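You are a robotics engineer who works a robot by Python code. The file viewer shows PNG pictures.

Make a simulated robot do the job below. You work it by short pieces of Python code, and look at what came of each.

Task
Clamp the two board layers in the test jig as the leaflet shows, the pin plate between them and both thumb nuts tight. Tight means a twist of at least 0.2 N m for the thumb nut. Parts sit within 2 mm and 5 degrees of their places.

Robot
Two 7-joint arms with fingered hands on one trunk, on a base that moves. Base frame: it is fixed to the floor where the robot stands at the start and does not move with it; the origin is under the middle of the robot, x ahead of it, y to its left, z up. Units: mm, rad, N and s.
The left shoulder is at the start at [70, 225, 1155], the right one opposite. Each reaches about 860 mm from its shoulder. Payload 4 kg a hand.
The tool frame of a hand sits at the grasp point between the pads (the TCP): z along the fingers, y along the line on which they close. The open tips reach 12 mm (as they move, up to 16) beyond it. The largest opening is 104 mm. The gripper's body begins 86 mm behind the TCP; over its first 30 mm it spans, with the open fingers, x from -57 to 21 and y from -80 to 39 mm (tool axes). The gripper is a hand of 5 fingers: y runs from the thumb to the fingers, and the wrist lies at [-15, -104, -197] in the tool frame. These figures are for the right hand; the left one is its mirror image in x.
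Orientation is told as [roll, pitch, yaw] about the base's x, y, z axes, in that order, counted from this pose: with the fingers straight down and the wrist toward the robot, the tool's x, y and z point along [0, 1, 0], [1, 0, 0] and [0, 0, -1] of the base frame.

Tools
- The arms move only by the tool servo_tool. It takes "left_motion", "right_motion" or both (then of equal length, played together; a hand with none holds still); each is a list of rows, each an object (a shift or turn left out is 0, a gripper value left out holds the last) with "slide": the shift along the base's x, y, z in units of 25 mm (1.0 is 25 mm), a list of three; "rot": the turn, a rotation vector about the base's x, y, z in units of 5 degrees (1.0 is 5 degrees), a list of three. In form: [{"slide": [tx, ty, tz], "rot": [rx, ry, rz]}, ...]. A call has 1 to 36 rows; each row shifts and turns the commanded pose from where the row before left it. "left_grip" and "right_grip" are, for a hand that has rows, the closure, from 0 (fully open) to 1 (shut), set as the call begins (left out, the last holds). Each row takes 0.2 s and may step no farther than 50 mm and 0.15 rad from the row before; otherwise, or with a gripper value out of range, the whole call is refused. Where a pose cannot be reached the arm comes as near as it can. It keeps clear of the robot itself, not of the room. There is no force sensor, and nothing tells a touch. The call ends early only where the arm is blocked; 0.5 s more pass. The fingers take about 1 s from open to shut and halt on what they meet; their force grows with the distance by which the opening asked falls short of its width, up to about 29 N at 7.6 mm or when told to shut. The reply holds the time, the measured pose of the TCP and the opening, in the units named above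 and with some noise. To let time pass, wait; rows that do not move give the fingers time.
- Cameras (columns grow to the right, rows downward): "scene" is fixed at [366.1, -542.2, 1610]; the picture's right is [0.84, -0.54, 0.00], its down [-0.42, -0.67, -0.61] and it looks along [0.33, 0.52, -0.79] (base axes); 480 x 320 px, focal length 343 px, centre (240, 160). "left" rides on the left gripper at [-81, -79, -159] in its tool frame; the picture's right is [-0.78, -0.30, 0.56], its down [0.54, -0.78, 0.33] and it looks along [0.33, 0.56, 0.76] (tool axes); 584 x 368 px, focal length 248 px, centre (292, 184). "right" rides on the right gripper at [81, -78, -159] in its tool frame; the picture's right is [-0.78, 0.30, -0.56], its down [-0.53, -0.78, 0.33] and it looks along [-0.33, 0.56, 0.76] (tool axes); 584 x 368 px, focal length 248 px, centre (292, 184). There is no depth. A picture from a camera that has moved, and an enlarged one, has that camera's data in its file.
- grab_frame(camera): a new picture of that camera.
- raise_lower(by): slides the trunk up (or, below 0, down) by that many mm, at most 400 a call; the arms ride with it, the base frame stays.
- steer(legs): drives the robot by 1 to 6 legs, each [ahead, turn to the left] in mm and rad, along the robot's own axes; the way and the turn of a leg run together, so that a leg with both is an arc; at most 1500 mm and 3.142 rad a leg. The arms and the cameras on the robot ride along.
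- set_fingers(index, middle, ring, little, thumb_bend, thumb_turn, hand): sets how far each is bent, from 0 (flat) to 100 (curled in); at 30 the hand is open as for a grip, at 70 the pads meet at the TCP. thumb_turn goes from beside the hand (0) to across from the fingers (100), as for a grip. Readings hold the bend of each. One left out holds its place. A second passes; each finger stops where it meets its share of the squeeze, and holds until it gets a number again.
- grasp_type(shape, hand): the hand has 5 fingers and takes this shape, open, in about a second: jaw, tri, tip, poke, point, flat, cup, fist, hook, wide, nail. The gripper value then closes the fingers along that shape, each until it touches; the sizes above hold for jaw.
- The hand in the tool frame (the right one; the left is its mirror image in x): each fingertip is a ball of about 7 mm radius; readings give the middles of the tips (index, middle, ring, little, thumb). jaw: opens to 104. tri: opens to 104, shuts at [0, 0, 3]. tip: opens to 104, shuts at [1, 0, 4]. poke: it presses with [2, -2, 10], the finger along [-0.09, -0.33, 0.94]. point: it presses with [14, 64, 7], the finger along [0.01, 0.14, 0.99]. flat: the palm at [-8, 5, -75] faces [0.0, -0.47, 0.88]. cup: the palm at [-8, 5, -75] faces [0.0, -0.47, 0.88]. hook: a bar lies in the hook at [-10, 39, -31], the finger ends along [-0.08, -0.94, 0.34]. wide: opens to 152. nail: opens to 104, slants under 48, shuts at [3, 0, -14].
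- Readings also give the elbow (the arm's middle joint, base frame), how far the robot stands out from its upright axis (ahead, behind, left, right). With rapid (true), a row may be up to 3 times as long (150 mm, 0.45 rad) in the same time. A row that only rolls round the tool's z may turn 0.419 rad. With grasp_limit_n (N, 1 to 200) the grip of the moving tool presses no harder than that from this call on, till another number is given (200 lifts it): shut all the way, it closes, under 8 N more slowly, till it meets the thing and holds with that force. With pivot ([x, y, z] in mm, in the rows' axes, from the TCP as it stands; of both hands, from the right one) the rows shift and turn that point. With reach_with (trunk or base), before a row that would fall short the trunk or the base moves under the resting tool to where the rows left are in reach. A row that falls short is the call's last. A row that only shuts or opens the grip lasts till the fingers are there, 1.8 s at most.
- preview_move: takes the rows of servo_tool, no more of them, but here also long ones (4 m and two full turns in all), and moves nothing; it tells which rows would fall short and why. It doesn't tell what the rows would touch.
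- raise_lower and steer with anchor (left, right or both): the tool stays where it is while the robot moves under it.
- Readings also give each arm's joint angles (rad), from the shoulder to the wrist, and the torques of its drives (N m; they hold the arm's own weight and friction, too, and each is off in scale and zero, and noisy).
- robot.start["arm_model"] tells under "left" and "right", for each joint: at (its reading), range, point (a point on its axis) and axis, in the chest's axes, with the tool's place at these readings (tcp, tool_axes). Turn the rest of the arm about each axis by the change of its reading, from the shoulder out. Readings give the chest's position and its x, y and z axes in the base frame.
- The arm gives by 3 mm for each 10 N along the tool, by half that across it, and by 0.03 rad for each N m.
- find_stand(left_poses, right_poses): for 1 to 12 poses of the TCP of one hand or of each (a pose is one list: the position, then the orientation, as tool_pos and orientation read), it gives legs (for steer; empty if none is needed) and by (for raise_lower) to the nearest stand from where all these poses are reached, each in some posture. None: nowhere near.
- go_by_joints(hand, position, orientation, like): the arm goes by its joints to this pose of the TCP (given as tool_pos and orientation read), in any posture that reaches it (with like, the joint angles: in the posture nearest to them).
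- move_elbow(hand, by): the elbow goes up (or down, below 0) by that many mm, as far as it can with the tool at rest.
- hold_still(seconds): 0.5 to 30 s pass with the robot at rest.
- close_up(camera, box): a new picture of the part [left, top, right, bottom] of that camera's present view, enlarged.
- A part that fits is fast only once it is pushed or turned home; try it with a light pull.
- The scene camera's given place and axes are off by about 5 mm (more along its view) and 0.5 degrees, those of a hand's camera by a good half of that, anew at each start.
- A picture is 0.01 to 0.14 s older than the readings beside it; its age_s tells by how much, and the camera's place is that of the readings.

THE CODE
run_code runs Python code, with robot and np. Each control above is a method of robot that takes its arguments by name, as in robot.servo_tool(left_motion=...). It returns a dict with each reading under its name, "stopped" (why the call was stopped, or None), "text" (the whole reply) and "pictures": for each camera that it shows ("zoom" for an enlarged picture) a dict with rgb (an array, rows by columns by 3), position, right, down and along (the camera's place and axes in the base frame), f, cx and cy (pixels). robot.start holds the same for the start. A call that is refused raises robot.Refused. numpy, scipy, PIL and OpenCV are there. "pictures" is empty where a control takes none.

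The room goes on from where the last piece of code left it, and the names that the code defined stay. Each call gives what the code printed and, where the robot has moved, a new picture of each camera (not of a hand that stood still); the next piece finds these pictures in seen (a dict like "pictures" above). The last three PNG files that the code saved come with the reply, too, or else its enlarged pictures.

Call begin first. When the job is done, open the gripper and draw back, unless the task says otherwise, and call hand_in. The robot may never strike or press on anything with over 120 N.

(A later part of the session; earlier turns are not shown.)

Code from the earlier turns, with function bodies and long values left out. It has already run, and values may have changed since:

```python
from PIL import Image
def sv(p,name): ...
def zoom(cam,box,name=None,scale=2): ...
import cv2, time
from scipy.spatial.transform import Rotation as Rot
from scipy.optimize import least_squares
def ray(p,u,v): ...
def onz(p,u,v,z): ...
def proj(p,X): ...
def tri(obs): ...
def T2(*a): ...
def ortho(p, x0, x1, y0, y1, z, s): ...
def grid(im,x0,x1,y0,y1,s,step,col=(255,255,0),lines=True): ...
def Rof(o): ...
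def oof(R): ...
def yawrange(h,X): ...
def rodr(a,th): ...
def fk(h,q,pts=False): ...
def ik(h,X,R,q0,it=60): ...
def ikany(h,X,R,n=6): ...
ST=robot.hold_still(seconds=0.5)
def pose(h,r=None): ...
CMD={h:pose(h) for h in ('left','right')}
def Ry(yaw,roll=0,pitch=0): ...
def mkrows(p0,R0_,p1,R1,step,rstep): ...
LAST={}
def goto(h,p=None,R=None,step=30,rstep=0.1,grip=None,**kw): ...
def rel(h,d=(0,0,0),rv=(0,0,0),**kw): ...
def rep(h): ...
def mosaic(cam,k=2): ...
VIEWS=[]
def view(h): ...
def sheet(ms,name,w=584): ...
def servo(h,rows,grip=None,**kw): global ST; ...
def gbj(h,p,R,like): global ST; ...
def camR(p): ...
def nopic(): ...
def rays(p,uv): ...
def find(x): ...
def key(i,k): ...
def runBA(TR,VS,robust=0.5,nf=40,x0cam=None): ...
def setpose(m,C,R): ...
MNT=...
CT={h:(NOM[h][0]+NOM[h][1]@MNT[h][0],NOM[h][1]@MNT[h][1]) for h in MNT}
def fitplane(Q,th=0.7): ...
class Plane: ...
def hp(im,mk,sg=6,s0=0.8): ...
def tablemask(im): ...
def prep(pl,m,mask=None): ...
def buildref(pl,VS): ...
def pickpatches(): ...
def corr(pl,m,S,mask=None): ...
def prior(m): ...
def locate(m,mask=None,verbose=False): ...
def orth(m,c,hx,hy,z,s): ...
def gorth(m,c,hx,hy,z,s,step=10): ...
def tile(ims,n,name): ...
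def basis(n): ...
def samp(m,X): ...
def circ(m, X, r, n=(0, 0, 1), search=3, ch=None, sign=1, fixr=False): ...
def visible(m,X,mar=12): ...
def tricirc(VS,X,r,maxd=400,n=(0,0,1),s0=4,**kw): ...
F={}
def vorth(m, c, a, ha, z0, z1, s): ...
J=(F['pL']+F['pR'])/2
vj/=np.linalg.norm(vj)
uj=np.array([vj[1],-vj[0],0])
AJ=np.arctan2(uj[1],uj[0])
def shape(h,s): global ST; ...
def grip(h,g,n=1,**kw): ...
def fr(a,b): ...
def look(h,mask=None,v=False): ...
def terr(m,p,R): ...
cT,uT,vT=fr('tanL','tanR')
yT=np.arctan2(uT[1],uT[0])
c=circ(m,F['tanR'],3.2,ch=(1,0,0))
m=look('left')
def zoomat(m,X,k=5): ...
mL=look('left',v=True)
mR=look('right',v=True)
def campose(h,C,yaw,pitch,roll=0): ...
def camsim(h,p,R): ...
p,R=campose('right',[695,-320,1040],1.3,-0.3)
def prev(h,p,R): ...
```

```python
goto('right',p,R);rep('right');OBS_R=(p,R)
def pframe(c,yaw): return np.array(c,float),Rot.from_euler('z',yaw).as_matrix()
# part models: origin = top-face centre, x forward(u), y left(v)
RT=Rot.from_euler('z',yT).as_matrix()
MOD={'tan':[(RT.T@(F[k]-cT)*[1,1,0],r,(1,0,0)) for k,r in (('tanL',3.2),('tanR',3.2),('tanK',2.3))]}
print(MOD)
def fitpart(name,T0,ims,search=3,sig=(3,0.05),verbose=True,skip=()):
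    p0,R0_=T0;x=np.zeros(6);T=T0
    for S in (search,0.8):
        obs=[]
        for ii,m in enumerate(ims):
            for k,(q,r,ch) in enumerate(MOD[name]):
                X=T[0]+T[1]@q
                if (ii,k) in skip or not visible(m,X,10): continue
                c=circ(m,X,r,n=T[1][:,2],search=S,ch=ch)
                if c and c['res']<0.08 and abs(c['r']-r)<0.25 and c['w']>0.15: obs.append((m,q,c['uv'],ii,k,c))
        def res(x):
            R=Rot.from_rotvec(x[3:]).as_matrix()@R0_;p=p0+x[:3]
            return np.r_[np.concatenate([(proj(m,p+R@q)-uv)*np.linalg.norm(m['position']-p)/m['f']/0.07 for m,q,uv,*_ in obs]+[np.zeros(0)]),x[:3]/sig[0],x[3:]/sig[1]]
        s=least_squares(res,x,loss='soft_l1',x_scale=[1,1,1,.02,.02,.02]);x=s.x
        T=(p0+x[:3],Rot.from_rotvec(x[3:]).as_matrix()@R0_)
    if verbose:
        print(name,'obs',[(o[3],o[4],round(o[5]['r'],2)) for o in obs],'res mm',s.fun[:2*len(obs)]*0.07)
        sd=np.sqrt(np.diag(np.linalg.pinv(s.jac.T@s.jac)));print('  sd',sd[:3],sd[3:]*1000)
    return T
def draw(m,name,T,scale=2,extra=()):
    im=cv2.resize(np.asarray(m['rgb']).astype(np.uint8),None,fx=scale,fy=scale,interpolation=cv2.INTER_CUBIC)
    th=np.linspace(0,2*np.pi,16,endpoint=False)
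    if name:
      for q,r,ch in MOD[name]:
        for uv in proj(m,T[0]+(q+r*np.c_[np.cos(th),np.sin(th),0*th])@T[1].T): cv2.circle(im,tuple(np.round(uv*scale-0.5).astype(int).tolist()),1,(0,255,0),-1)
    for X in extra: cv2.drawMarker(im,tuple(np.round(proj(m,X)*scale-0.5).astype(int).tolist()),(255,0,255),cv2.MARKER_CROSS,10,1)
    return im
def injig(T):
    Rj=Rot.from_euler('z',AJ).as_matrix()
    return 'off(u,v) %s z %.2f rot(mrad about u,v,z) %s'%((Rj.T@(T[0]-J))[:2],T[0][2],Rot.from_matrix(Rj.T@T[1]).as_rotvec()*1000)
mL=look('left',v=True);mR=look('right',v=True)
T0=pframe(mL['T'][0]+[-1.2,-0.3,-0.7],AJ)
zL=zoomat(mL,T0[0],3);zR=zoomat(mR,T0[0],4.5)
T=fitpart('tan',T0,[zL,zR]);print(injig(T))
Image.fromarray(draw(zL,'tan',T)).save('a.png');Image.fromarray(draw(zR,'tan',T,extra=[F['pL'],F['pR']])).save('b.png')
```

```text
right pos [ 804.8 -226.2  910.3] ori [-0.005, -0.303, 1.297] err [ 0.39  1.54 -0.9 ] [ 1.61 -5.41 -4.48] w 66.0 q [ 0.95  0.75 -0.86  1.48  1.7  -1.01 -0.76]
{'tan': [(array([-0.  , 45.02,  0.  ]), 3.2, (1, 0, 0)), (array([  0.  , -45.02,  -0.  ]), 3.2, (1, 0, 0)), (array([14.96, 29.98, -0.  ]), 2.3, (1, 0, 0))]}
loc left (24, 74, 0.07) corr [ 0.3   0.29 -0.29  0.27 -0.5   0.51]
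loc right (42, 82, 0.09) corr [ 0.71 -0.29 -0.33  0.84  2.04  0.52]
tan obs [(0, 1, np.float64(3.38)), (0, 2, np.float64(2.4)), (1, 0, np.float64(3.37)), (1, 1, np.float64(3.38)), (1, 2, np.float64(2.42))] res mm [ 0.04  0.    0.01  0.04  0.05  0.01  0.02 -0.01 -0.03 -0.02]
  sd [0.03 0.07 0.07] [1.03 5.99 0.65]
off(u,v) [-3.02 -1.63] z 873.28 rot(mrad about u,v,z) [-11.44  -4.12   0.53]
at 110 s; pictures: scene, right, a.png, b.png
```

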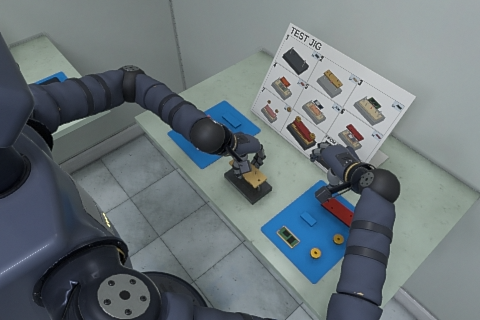

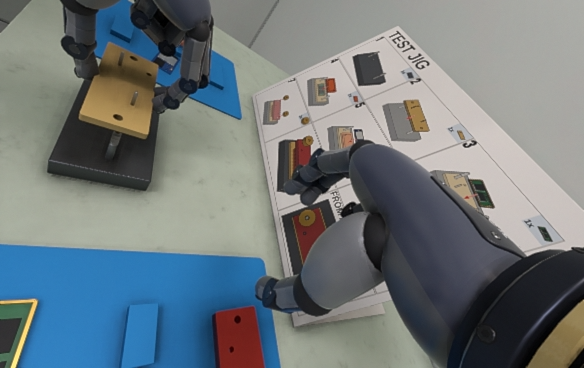

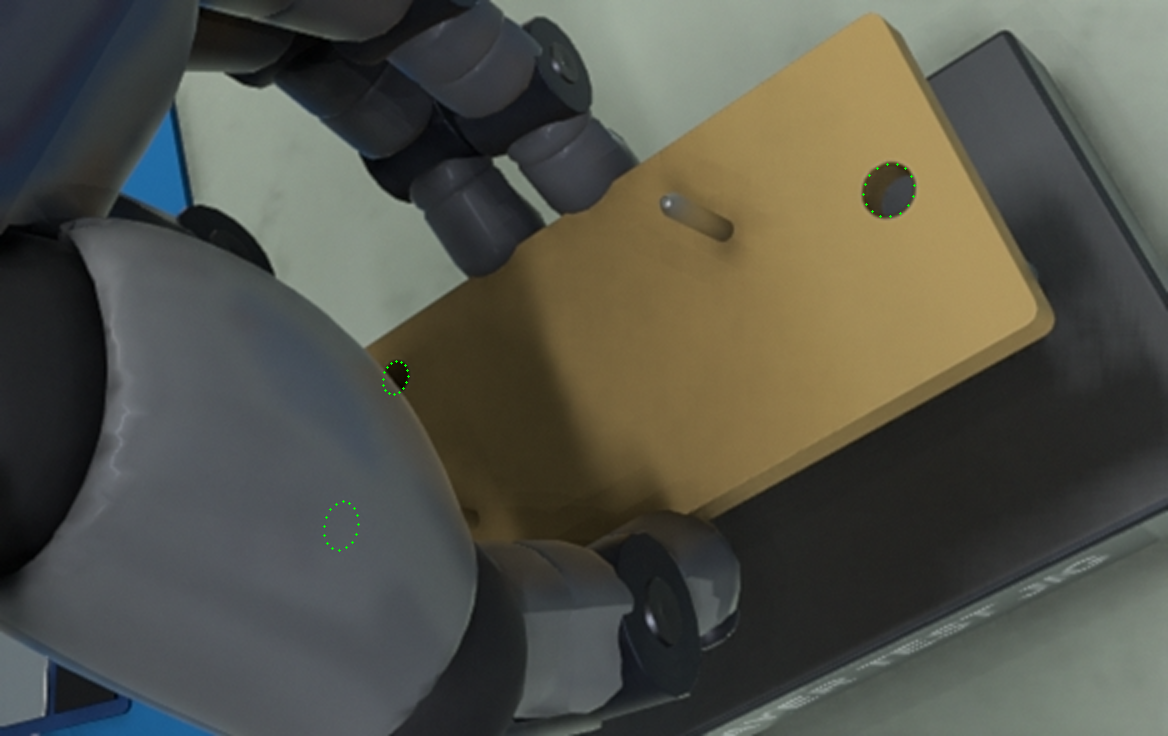

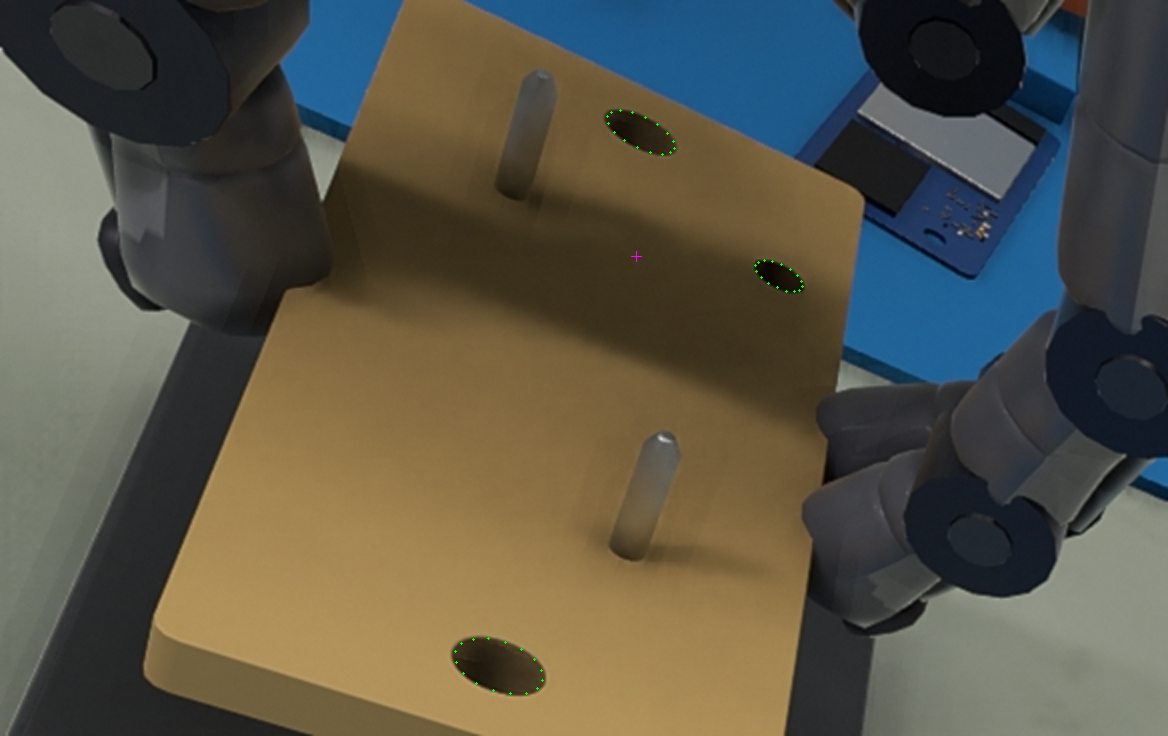

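```python
for k in range(3): MOD['tan'][k]=(MOD['tan'][k][0],MOD['tan'][k][1]+(0.15 if k<2 else 0.1),MOD['tan'][k][2])
INH={}
def meas(name,h,T0,mo=None,kz=(3,4.5),search=2.5,verbose=True,skip=(),sig=(3,0.05)):
    m=look(h);o='right' if h=='left' else 'left'
    if T0 is None:
        q,Rq=INH[h];T0=(m['T'][0]+m['T'][1]@q,m['T'][1]@Rq)
    ims=[zoomat(m,T0[0],kz[0])]
    if mo is not None: ims.append(zoomat(mo,T0[0],kz[1]))
    T=fitpart(name,T0,ims,search=search,verbose=verbose,skip=skip,sig=sig)
    INH[h]=(m['T'][1].T@(T[0]-m['T'][0]),m['T'][1].T@T[1]);LAST['ims']=ims;LAST['T']=T
    print('  ',injig(T),'| inhand',INH[h][0],'w',ST[h+'_width'])
    return T
def correct(h,T,Tt,gr=(1,1,1),step=3,**kw):
    rv=Rot.from_matrix(Tt[1]@T[1].T).as_rotvec();Rj=Rot.from_euler('z',AJ).as_matrix();rv=Rj@((Rj.T@rv)*gr)
    dR=Rot.from_rotvec(rv).as_matrix();tp=LAST[h]['T'][0]
    d=Tt[0]+dR@(tp-T[0])-tp
    return rel(h,d,rv,step=step,**kw)
def show(name,extra=()):
    for im,n in zip(LAST['ims'],('a.png','b.png')): Image.fromarray(draw(im,name,LAST['T'],extra=extra)).save(n)
T=meas('tan','left',T,mR)
for z in (868,864.5,864.5):
    correct('left',T,pframe([J[0],J[1],z],AJ),gr=(1,0.5,1))
    T=meas('tan','left',None,mR,verbose=False)
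show('tan',[F['pL'],F['pR']])
```

```text
tan obs [(0, 1, np.float64(3.38)), (0, 2, np.float64(2.37)), (1, 0, np.float64(3.36)), (1, 1, np.float64(3.39)), (1, 2, np.float64(2.43))] res mm [ 0.04 -0.   -0.    0.05  0.08  0.02  0.02 -0.01 -0.04 -0.02]
  sd [0.03 0.07 0.07] [1.04 6.17 0.73]
   off(u,v) [-3.01 -1.64] z 873.29 rot(mrad about u,v,z) [-11.33  -3.25   0.43] | inhand [-0.76 -1.84  0.67] w 37.2
   off(u,v) [-0.94 -0.31] z 868.15 rot(mrad about u,v,z) [-0.67 -7.38  1.41] | inhand [-1.15 -2.21  0.52] w 37.2
   off(u,v) [0.4  0.52] z 865.28 rot(mrad about u,v,z) [-0.05 -7.25  1.69] | inhand [-1.17 -2.27  0.4 ] w 37.2
   off(u,v) [0.1  0.08] z 864.19 rot(mrad about u,v,z) [-0.03  1.56 -3.73] | inhand [-1.19 -2.31  0.35] w 37.2
at 112 s; pictures: scene, left, a.png, b.png
```

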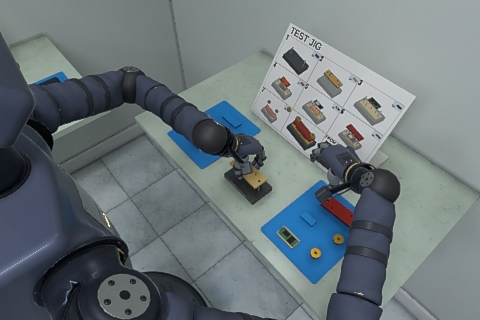

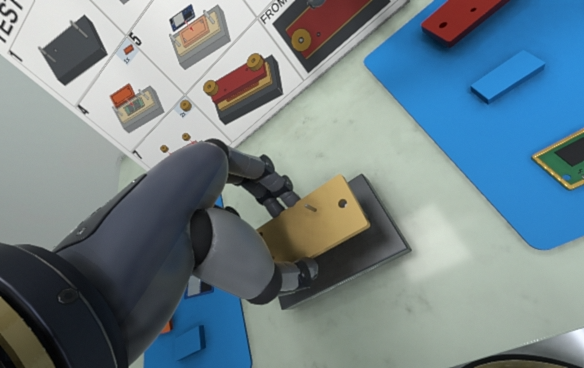

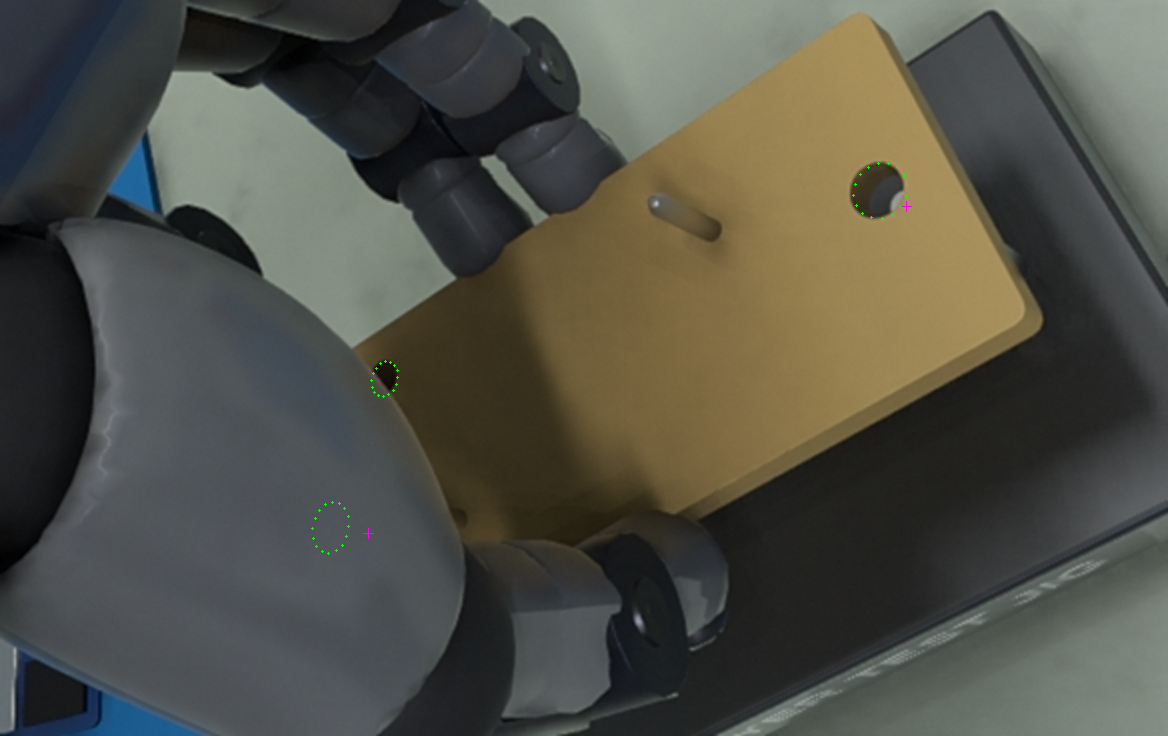

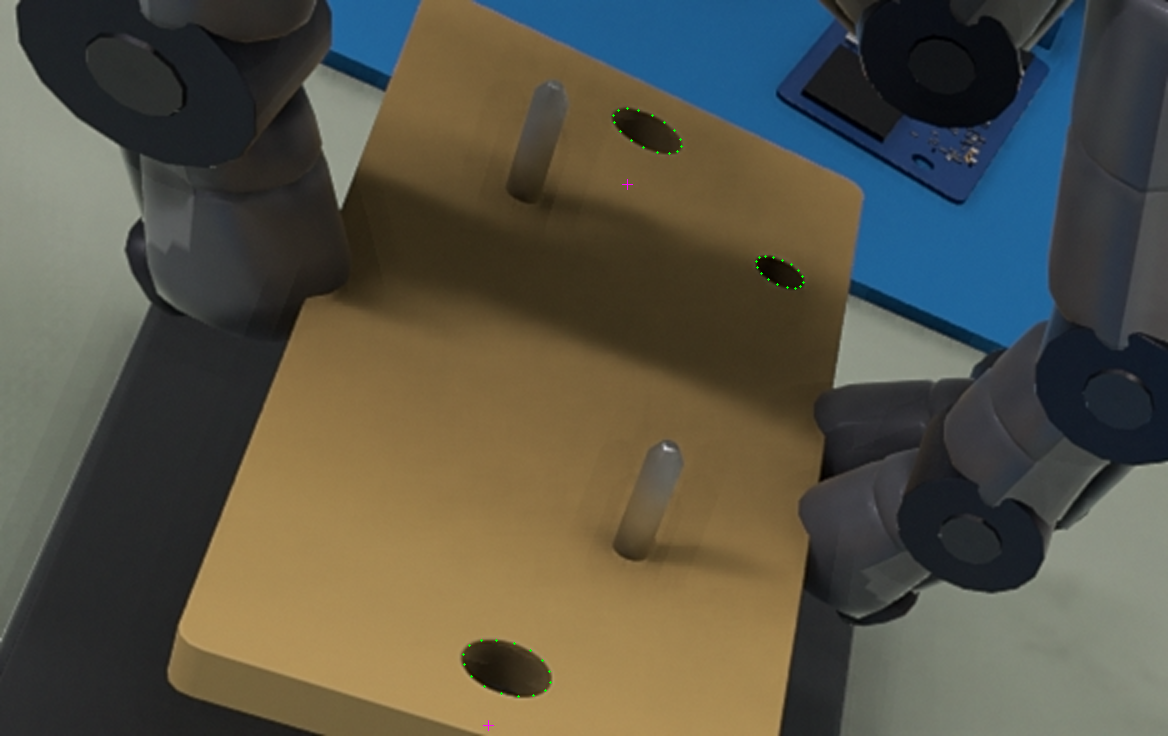

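```python
for z in (861,857,852):
    correct('left',T,pframe([J[0],J[1],z],AJ),gr=(0.5,0.3,0.5),step=1.5)
    T=meas('tan','left',None,mR,verbose=False)
    if abs(T[0][2]-z)>1.3: break
show('tan',[F['pL'],F['pR']])
```

```text
off(u,v) [-0.73 -0.36] z 860.97 rot(mrad about u,v,z) [-0.11  1.91 -4.33] | inhand [-1.18 -2.34  0.2 ] w 37.2
   off(u,v) [ 0.18 -0.22] z 856.75 rot(mrad about u,v,z) [29.17 -1.55 -0.55] | inhand [-0.85 -2.41  0.75] w 36.6
   off(u,v) [0.17 0.04] z 852.01 rot(mrad about u,v,z) [ 4.69 -0.02 -1.68] | inhand [-1.03 -2.54  0.29] w 36.3
at 116 s; pictures: scene, left, a.png, b.png
```

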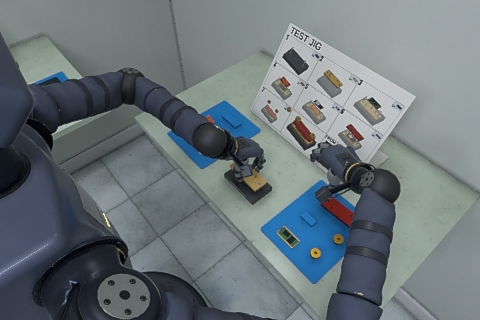

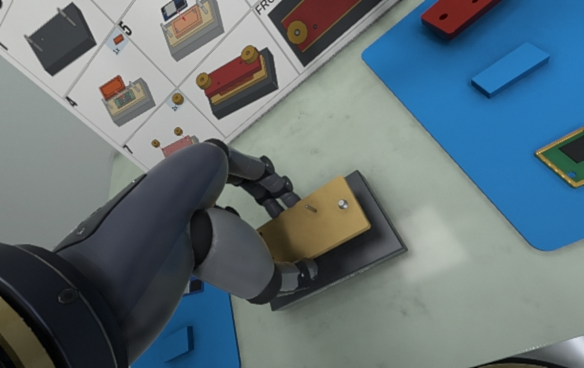

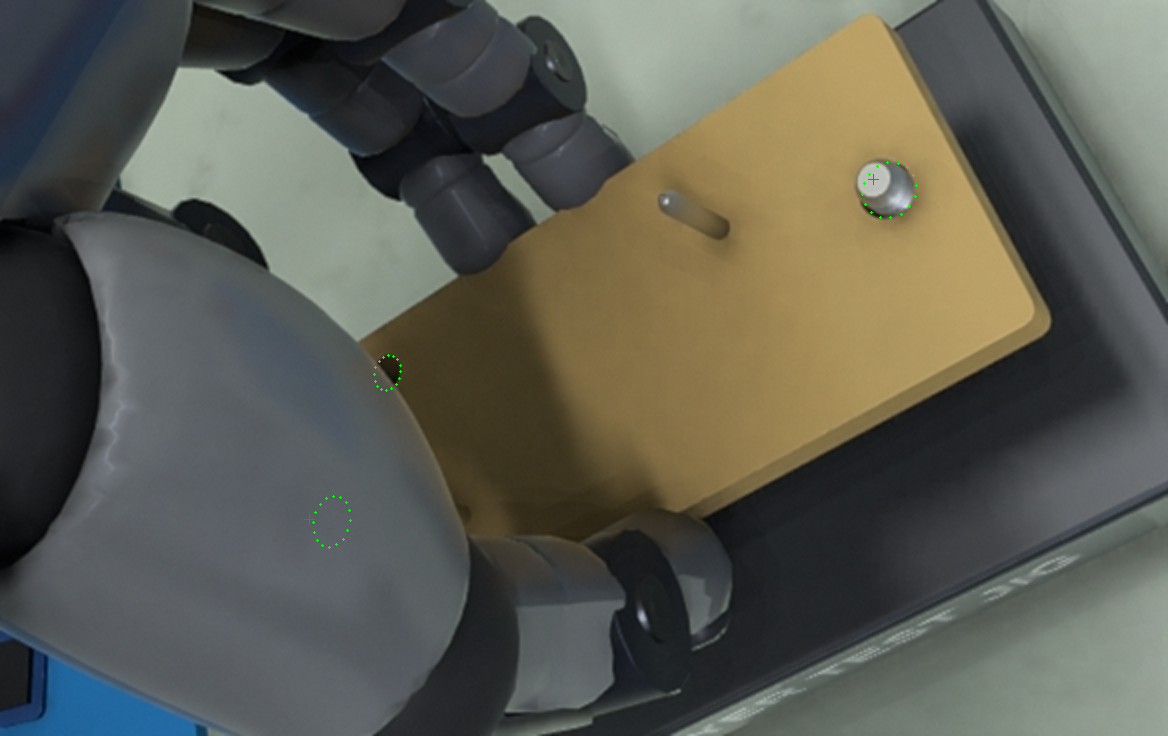

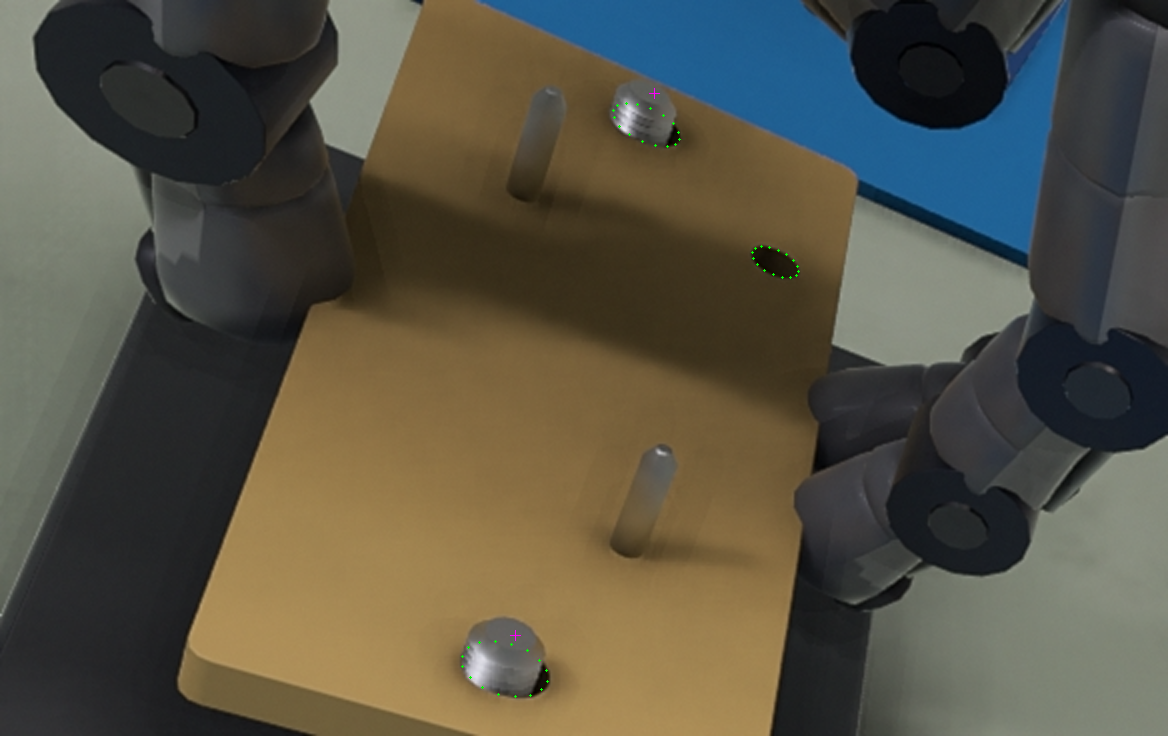

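```python
for z in (845,838,830.5):
    m=LAST['left'];d=z-m['T'][0][2]
    rel('left',[0,0,d],step=2)
    T=meas('tan','left',None,mR,verbose=False);print(LAST['left']['T'][0])
show('tan',[F['pL'],F['pR']])
```

```text
off(u,v) [-0.98 -0.03] z 845.74 rot(mrad about u,v,z) [-13.73   1.69  -1.24] | inhand [-1.11 -2.68 -0.37] w 36.2
[672.02 -92.56 845.36]
   off(u,v) [0.15 0.1 ] z 837.78 rot(mrad about u,v,z) [-1.11  3.06 -0.87] | inhand [-0.95 -2.71  0.29] w 36.2
[673.18 -92.41 838.06]
   off(u,v) [0.15 0.36] z 831.58 rot(mrad about u,v,z) [2.26 1.43 4.9 ] | inhand [-0.79 -2.42  0.75] w 36.2
[672.88 -92.36 832.32]
at 119 s; pictures: scene, left, a.png, b.png
```

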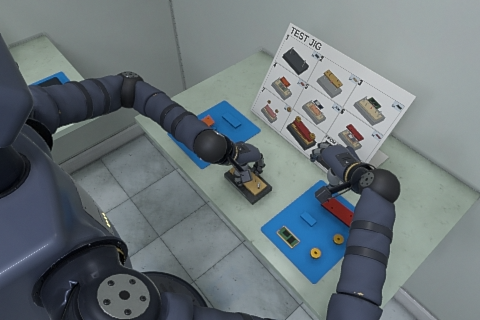

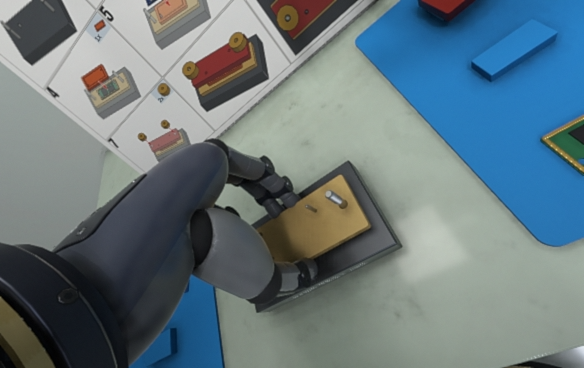

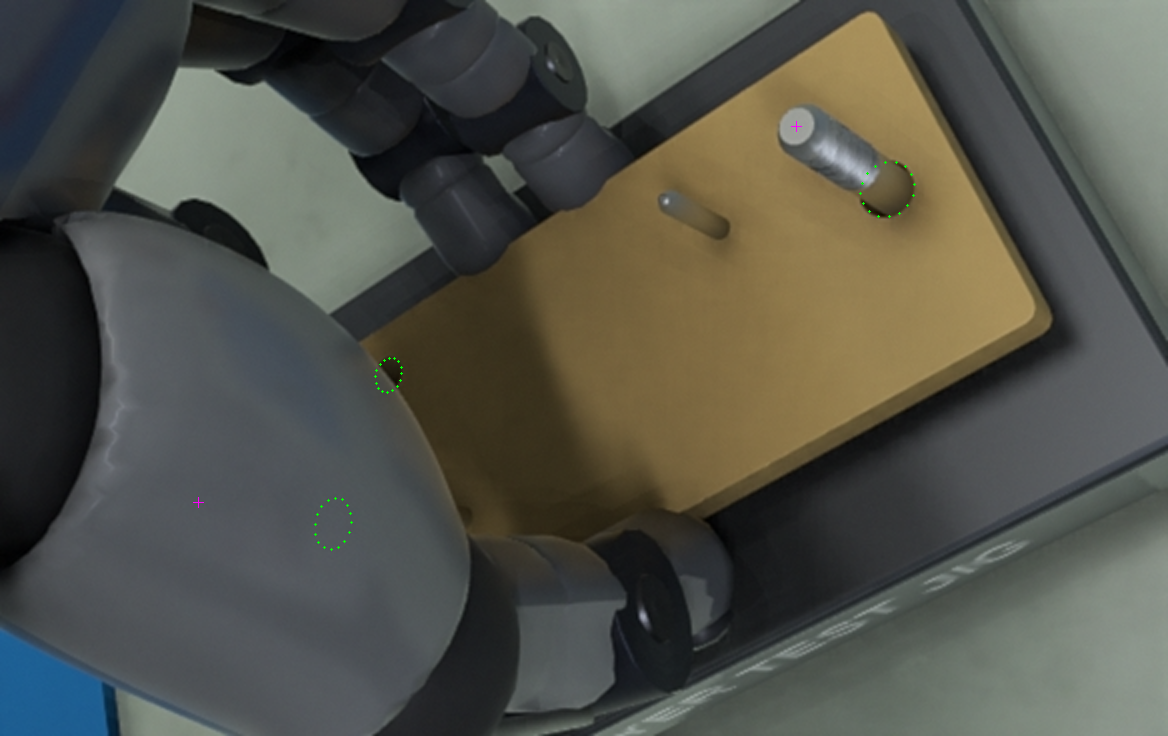

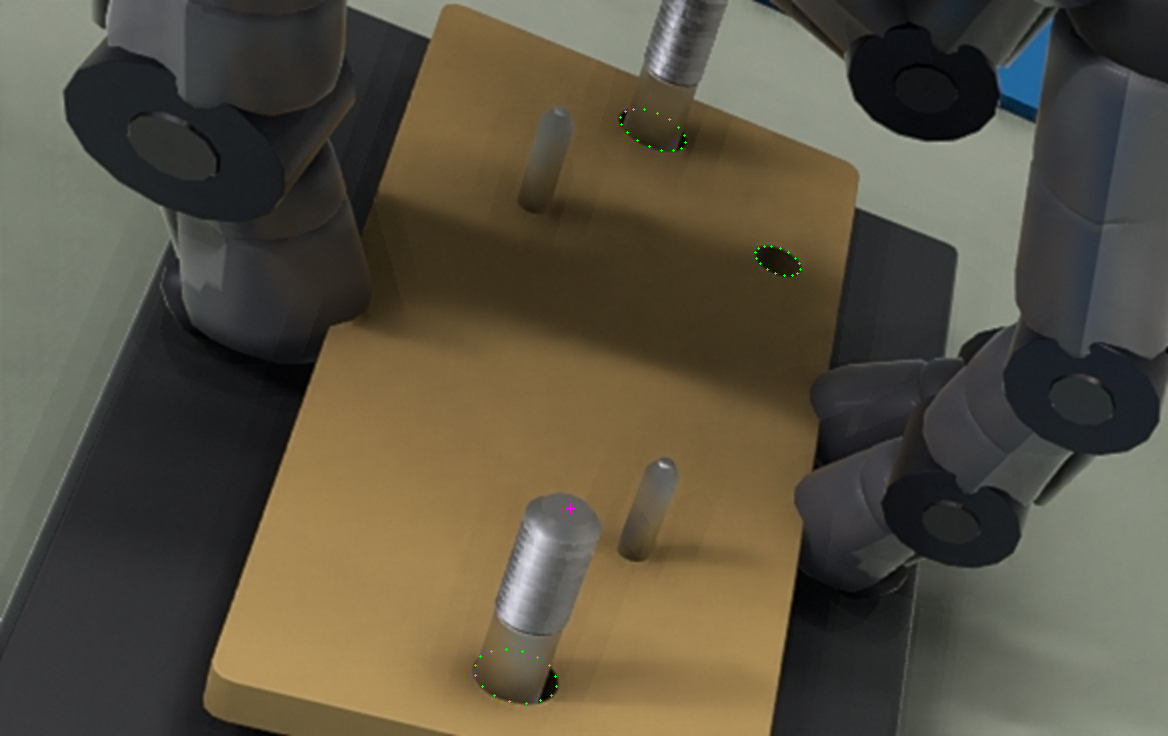

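```python
rel('left',[0,0,2],step=2)
grip('left',0.45);print(ST['left_width'])
rel('left',[0,0,25],step=6)
rel('left',[0,0,35],step=12)
mL=look('left',v=True);mR=look('right',v=True)
X0=np.r_[J[:2],824.5]+15*uj+30*vj
zL=zoomat(mL,np.r_[J[:2],824.5],3.5);zR=zoomat(mR,np.r_[J[:2],830],4)
obs=[(m,*circ(m,X0,2.4,ch=(1,0,0),search=5)['uv']) for m in (zL,zR)];X,e=tri(obs);print(X,e,X-X0)
LAST['ims']=[zL,zR];LAST['T']=pframe([J[0],J[1],824.5],AJ);show('tan',[F['pL'],F['pR']])
```

```text
59.8
loc left (30, 74, 0.08) corr [ 0.05  0.27  0.13 -1.04 -0.14 -0.08]
loc right (43, 82, 0.1) corr [ 0.56 -0.38 -0.58  1.44  1.02  0.64]
[681.1  -61.64 826.4 ] [0.01, 0.01] [0.2  0.35 1.9 ]
at 123 s; pictures: scene, left, a.png, b.png
```

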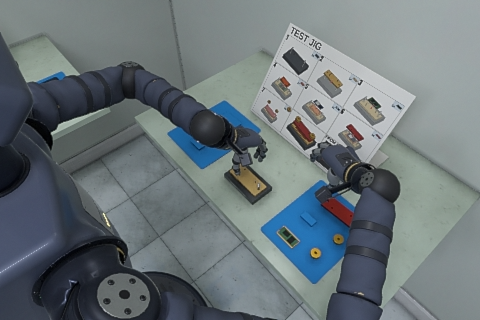

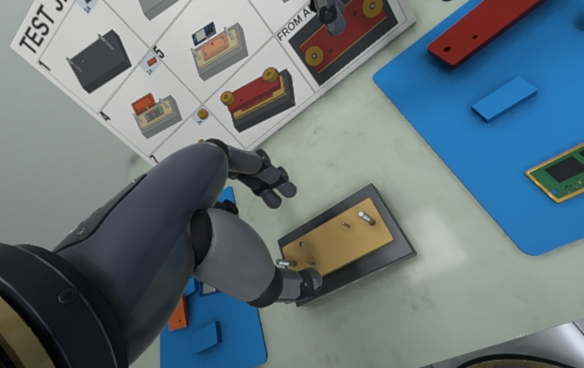

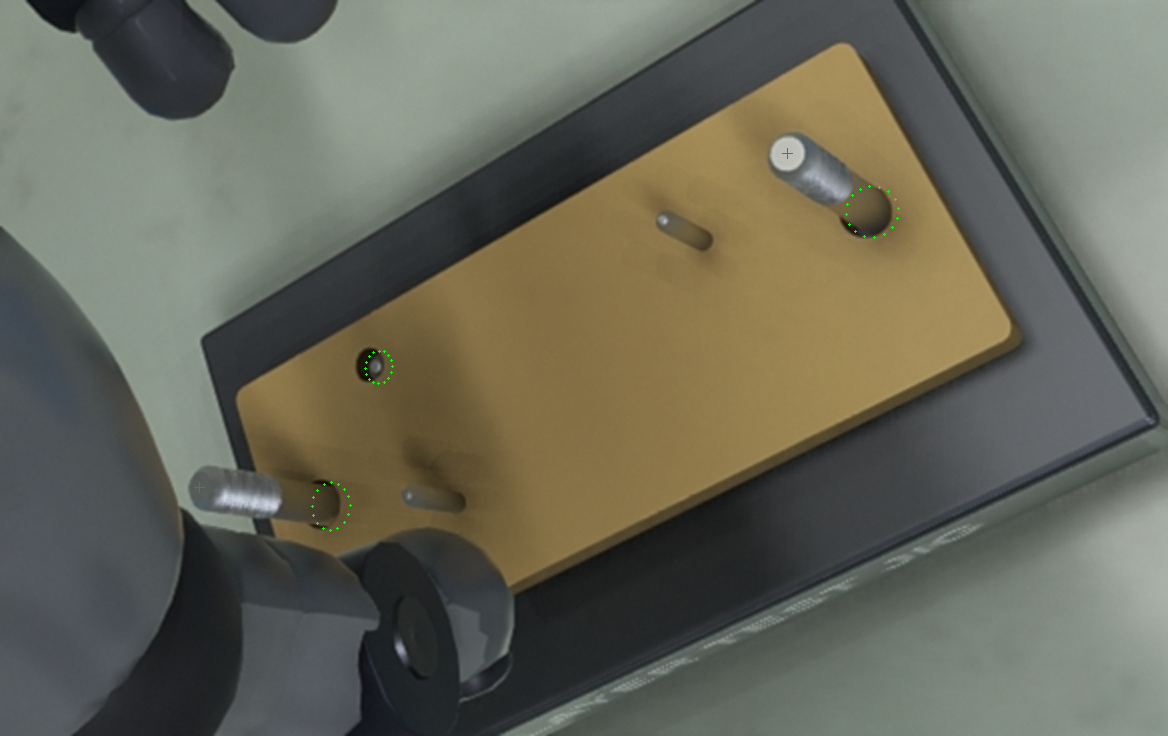

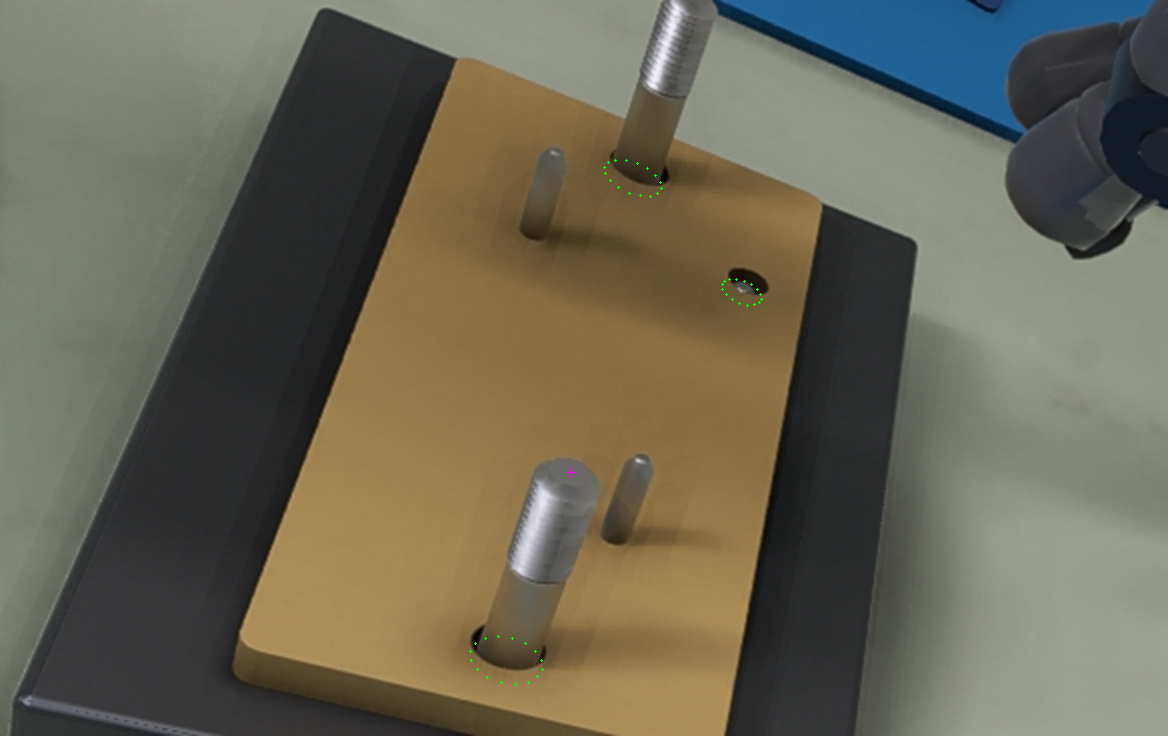

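```python
def edgeobs(m,P0,nrm,half=1.5,ch=None,sign=0):
    # P0 (n,3) points, nrm (n,3) search directions -> offsets and strengths
    ts=np.arange(-half,half+1e-6,0.05)
    V=samp(m,P0[:,None,:]+ts[None,:,None]*nrm[:,None,:])
    V=cv2.GaussianBlur(V,(0,0),sigmaX=2,sigmaY=0.01)
    if ch is None: G=np.linalg.norm(np.gradient(V,axis=1),axis=2)
    else: G=np.gradient(V@np.array(ch,np.float32),axis=1)
    k=G.argmax(1);w=G.max(1)
    W=np.maximum(G-0.6*w[:,None],0)*(np.abs(ts[None]-ts[k][:,None])<0.6)
    return (W*ts).sum(1)/(W.sum(1)+1e-9),w
# jig far edge (silhouette of top face) from several views, as function of assumed z
def lineZ(VS,c,a,n,L,z,ch,half=3):
    A=[];b=[]
    for m in VS:
        P0=np.r_[c[:2],z]+np.linspace(-L,L,25)[:,None]*a
        ok=np.array([visible(m,x) for x in P0])
        if ok.sum()<8 or np.linalg.norm(m['position']-P0[12])>420: continue
        d=P0[12]-m['position']
        if d@n<5: continue
        t_,w=edgeobs(m,P0[ok],np.tile(n,(ok.sum(),1)),half,ch)
        A.append([1,(d@n)/-d[2]]);b.append(np.median(t_))
    A=np.array(A);x=np.linalg.lstsq(A,b,rcond=None)[0];print('off %.2f z %.2f'%(x[0],z+x[1]),A[:,1],A@x-b)
lineZ(VIEWS,J+36*uj,vj,uj,45,819.5,(1,1,1))
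lineZ(VIEWS,J+62*vj,uj,vj,25,819.5,(1,1,1))
lineZ(VIEWS,J-62*vj,uj,-vj,25,819.5,(1,1,1))
DZ=[zL,zR]
for p,yaw in (([655,-60,905],-0.6),([665,-55,905],-1.25)):
    goto('left',p,Ry(yaw));m=look('left',v=True);DZ.append(zoomat(m,np.r_[J[:2],832],4))
Dn={'dL':np.r_[J[:2],839]-8*uj+24*vj,'dR':np.r_[J[:2],839]+8*uj-24*vj}
tile([gorth(m,Dn[k],8,8,839,20,2) for k in Dn for m in DZ],4,'a.png')
```

```text
off 0.78 z 819.42 [0.14 0.39 0.3  0.33 0.44 0.49 0.34 0.06 0.42 0.34 0.37 0.38 0.4  0.45 0.5  0.49 0.31 0.6  0.52 0.35 0.35 0.48] [-0.07 -0.04  0.04  0.08  0.07 -0.05 -0.03 -0.08 -0.    0.03  0.05  0.07  0.04  0.05 -0.09 -0.05  0.04 -0.01 -0.06  0.08 -0.03 -0.06]
off -0.30 z 819.63 [0.12 0.07 0.38 0.07 0.12 1.08 0.66 0.38 0.33 0.68 1.16 0.11 0.54] [-0.12  0.1   0.05  0.02 -0.01 -0.07  0.03 -0.01  0.02 -0.03  0.05 -0.05  0.02]
off -0.21 z 819.55 [0.2  0.43 0.68 0.39 0.11 0.85 0.09 0.13 0.37] [-0.04  0.02 -0.    0.01 -0.05 -0.02  0.02  0.02  0.05]
loc left (35, 72, 0.07) corr [-0.05  1.1  -0.33  0.63 -0.53 -2.49]
loc left (66, 20, 0.18) corr [ 0.06 -0.19 -0.56  1.03 -0.42 -1.03]
at 127 s; pictures: scene, left, a.png
```

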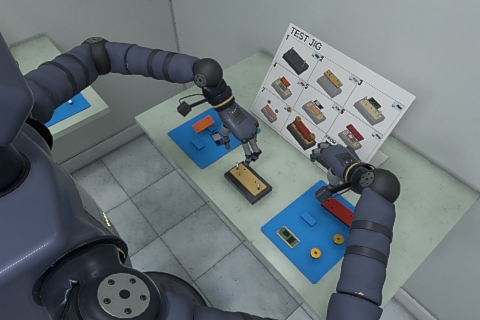

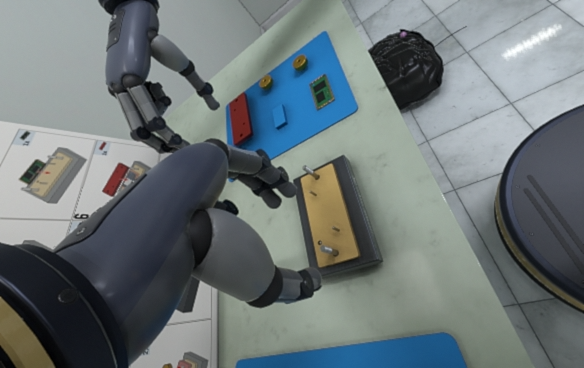

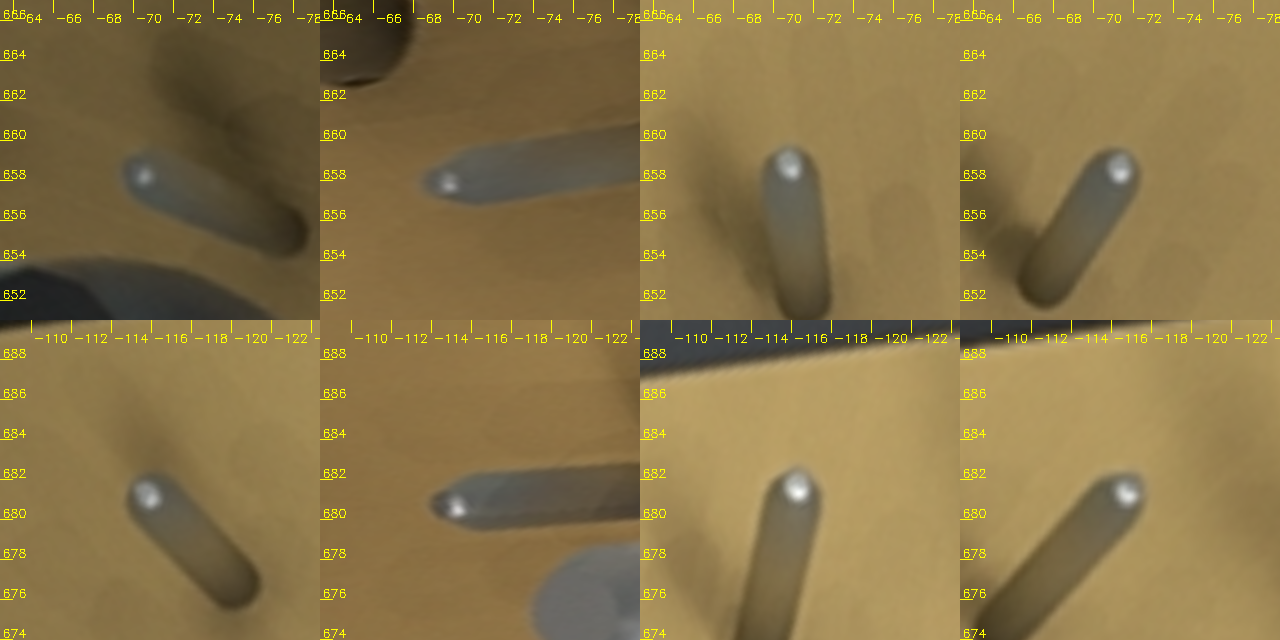

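```python
def axisfit(ims,X,r,zs,ch,half=0.9):
    X=np.array(X,float)
    for it in range(3):
        A=[];b=[];rs=[]
        for m in ims:
            d=X-m['position'];n=np.array([-d[1],d[0],0]);n/=np.linalg.norm(n)
            P0=np.array([[X[0],X[1],z] for z in zs]);N_=np.tile(n,(len(zs),1))
            t1,w1=edgeobs(m,P0+r*n,N_,half,ch);t2,w2=edgeobs(m,P0-r*n,-N_,half,ch)
            A.append(n[:2]);b.append(np.median(t1-t2)/2);rs.append(r+np.median(t1+t2)/2)
        x=np.linalg.lstsq(np.array(A),b,rcond=None)[0];X[:2]+=x
    print(X,'r',np.array(rs),'res',np.array(A)@x-b);return X
def tipz(ims,X):
    obs=[]
    for m in ims:
        g=np.arange(-3,3,0.05);Pp=X+g[None,:,None]*np.array([1,0,0])+g[:,None,None]*np.array([0,1,0])
        I=samp(m,Pp)[...,2];W=np.maximum(I-(I.max()-25),0)
        obs.append((m,*proj(m,(Pp*W[...,None]).sum((0,1))/W.sum())))
    return tri(obs)
for k in Dn:
    X,e=tipz(DZ,Dn[k]);print(k,'highlight',X,e)
    F[k]=axisfit(DZ,X,1.45,np.arange(834,837.6,0.3),(1,0,-1))
print(np.linalg.norm(F['dL']-F['dR']))
Rj=Rot.from_euler('z',AJ).as_matrix()
print([(Rj.T@(F[k]-J))[:2] for k in Dn])
Image.fromarray(np.hstack([vorth(DZ[1],F[k],uj,8,822,845,24) for k in Dn])).save('a.png')
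```

```text
dL highlight [657.93 -71.07 840.  ] [0.05, 0.01, 0.08, 0.07]
[658.15 -70.91 840.  ] r [1.45 1.48 1.42 1.45] res [-0.01  0.03 -0.02  0.04]
dR highlight [ 680.62 -116.31  840.02] [0.04, 0.09, 0.11, 0.02]
[ 680.87 -116.17  840.02] r [1.44 1.47 1.45 1.44] res [ 0.04 -0.02 -0.05  0.03]
50.64878822133398
[array([-8.82, 24.56]), array([  6.95, -23.57])]
at 127 s; pictures: a.png
```

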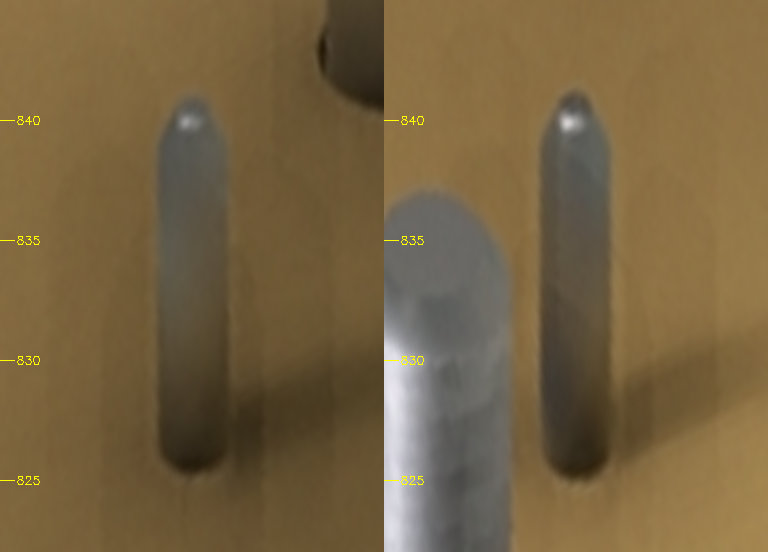

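```python
HA=np.array([-9,24,0.]);HB=np.array([7,-24,0.])
def frame_from(a,b,n=(0,0,1)):
    d=a-b;n=np.array(n,float);n=n-d*(n@d)/(d@d);n/=np.linalg.norm(n);e1=d/np.linalg.norm(d)
    m1=(HA-HB)/np.linalg.norm(HA-HB);Mz=np.array([0,0,1.])
    R=np.array([e1,np.cross(n,e1),n]).T@np.array([m1,np.cross(Mz,m1),Mz])
    return (a+b)/2-R@((HA+HB)/2),R
TG=frame_from(F['grR'],F['grL']);TB=frame_from(F['blL'],F['blR']);TO=frame_from(F['orF'],F['orN'],(-0.22,0,0.975));TRd=frame_from(F['redl'],F['redr'])
def porth(m,T,hx,hy,s,dz=0):
    gx=hx-(np.arange(int(2*hx*s))+0.5)/s;gy=hy-(np.arange(int(2*hy*s))+0.5)/s
    X=T[0]+gx[:,None,None]*T[1][:,0]+gy[None,:,None]*T[1][:,1]+dz*T[1][:,2]
    return grid(np.clip(samp(m,X),0,255).astype(np.uint8),-hx,hx,-hy,hy,s,5,lines=False)
for T_ in (TG,TB,TO,TRd): print(T_[0],Rot.from_matrix(T_[1]).as_euler('xyz'))
tile([porth(VIEWS[i],T_,24,38,8) for T_,ii in ((TG,(13,14,15)),(TB,(3,4,5)),(TO,(3,4,5))) for i in ii],3,'a.png')
goto('left',[640,120,960],Ry(-0.6))
goto('right',[700,-300,900],Ry(0.6));
goto('right',[669.5,-286.6,870],Ry(0.15));rep('right')
for tgt in ([669.5,-286.6,870],[740,-275,870],[670,-180,880],[670,-94,880]):
    rows=mkrows(*CMD['right'],tgt,Ry(0.15+1.57),100,0.14)+mkrows(np.array(tgt,float),Ry(0.15+1.57),tgt,Ry(0.15+3.14),100,0.14)
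    print(tgt,len(rows),robot.preview_move(right_motion=rows)['text'])
```

```text
[ 668.51 -286.79  803.67] [ 0.01  0.   -2.99]
[681.65  98.4  803.89] [-0.   -0.   -0.07]
[668.5  168.76 815.74] [ 0.22  0.   -1.57]
[ 825.29 -308.65  819.52] [-0.  -0.   0.2]
right pos [ 669.7 -283.7  869.3] ori [0.004, -0.003, 0.144] err [ 0.2  2.9 -0.7] [ 4.4  -2.38 -5.99] w 66.0 q [ 0.8   0.94 -1.03  2.28  0.58 -1.48  1.15]
[669.5, -286.6, 870] 24 every row is in reach
right fingertips at the last pose, as now bent (base frame): [[631.0, -300.0, 866.0], [628.0, -282.0, 866.0], [674.0, -259.0, 926.0], [672.0, -247.0, 932.0], [710.0, -279.0, 867.0]]
[740, -275, 870] 24 every row is in reach
right fingertips at the last pose, as now bent (base frame): [[702.0, -288.0, 866.0], [698.0, -270.0, 866.0], [744.0, -247.0, 926.0], [743.0, -235.0, 932.0], [781.0, -267.0, 867.0]]
[670, -180, 880] 24 every row is in reach
right fingertips at the last pose, as now bent (base frame): [[631.0, -193.0, 875.0], [628.0, -175.0, 875.0], [674.0, -152.0, 935.0], [672.0, -140.0, 941.0], [710.0, -172.0, 877.0]]
[670, -94, 880] 24 every row is in reach
right fingertips at the last pose, as now bent (base frame): [[631.0, -107.0, 875.0], [628.0, -89.0, 875.0], [674.0, -66.0, 935.0], [672.0, -54.0, 941.0], [710.0, -86.0, 877.0]]
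at 132 s; pictures: scene, right, left, a.png
```

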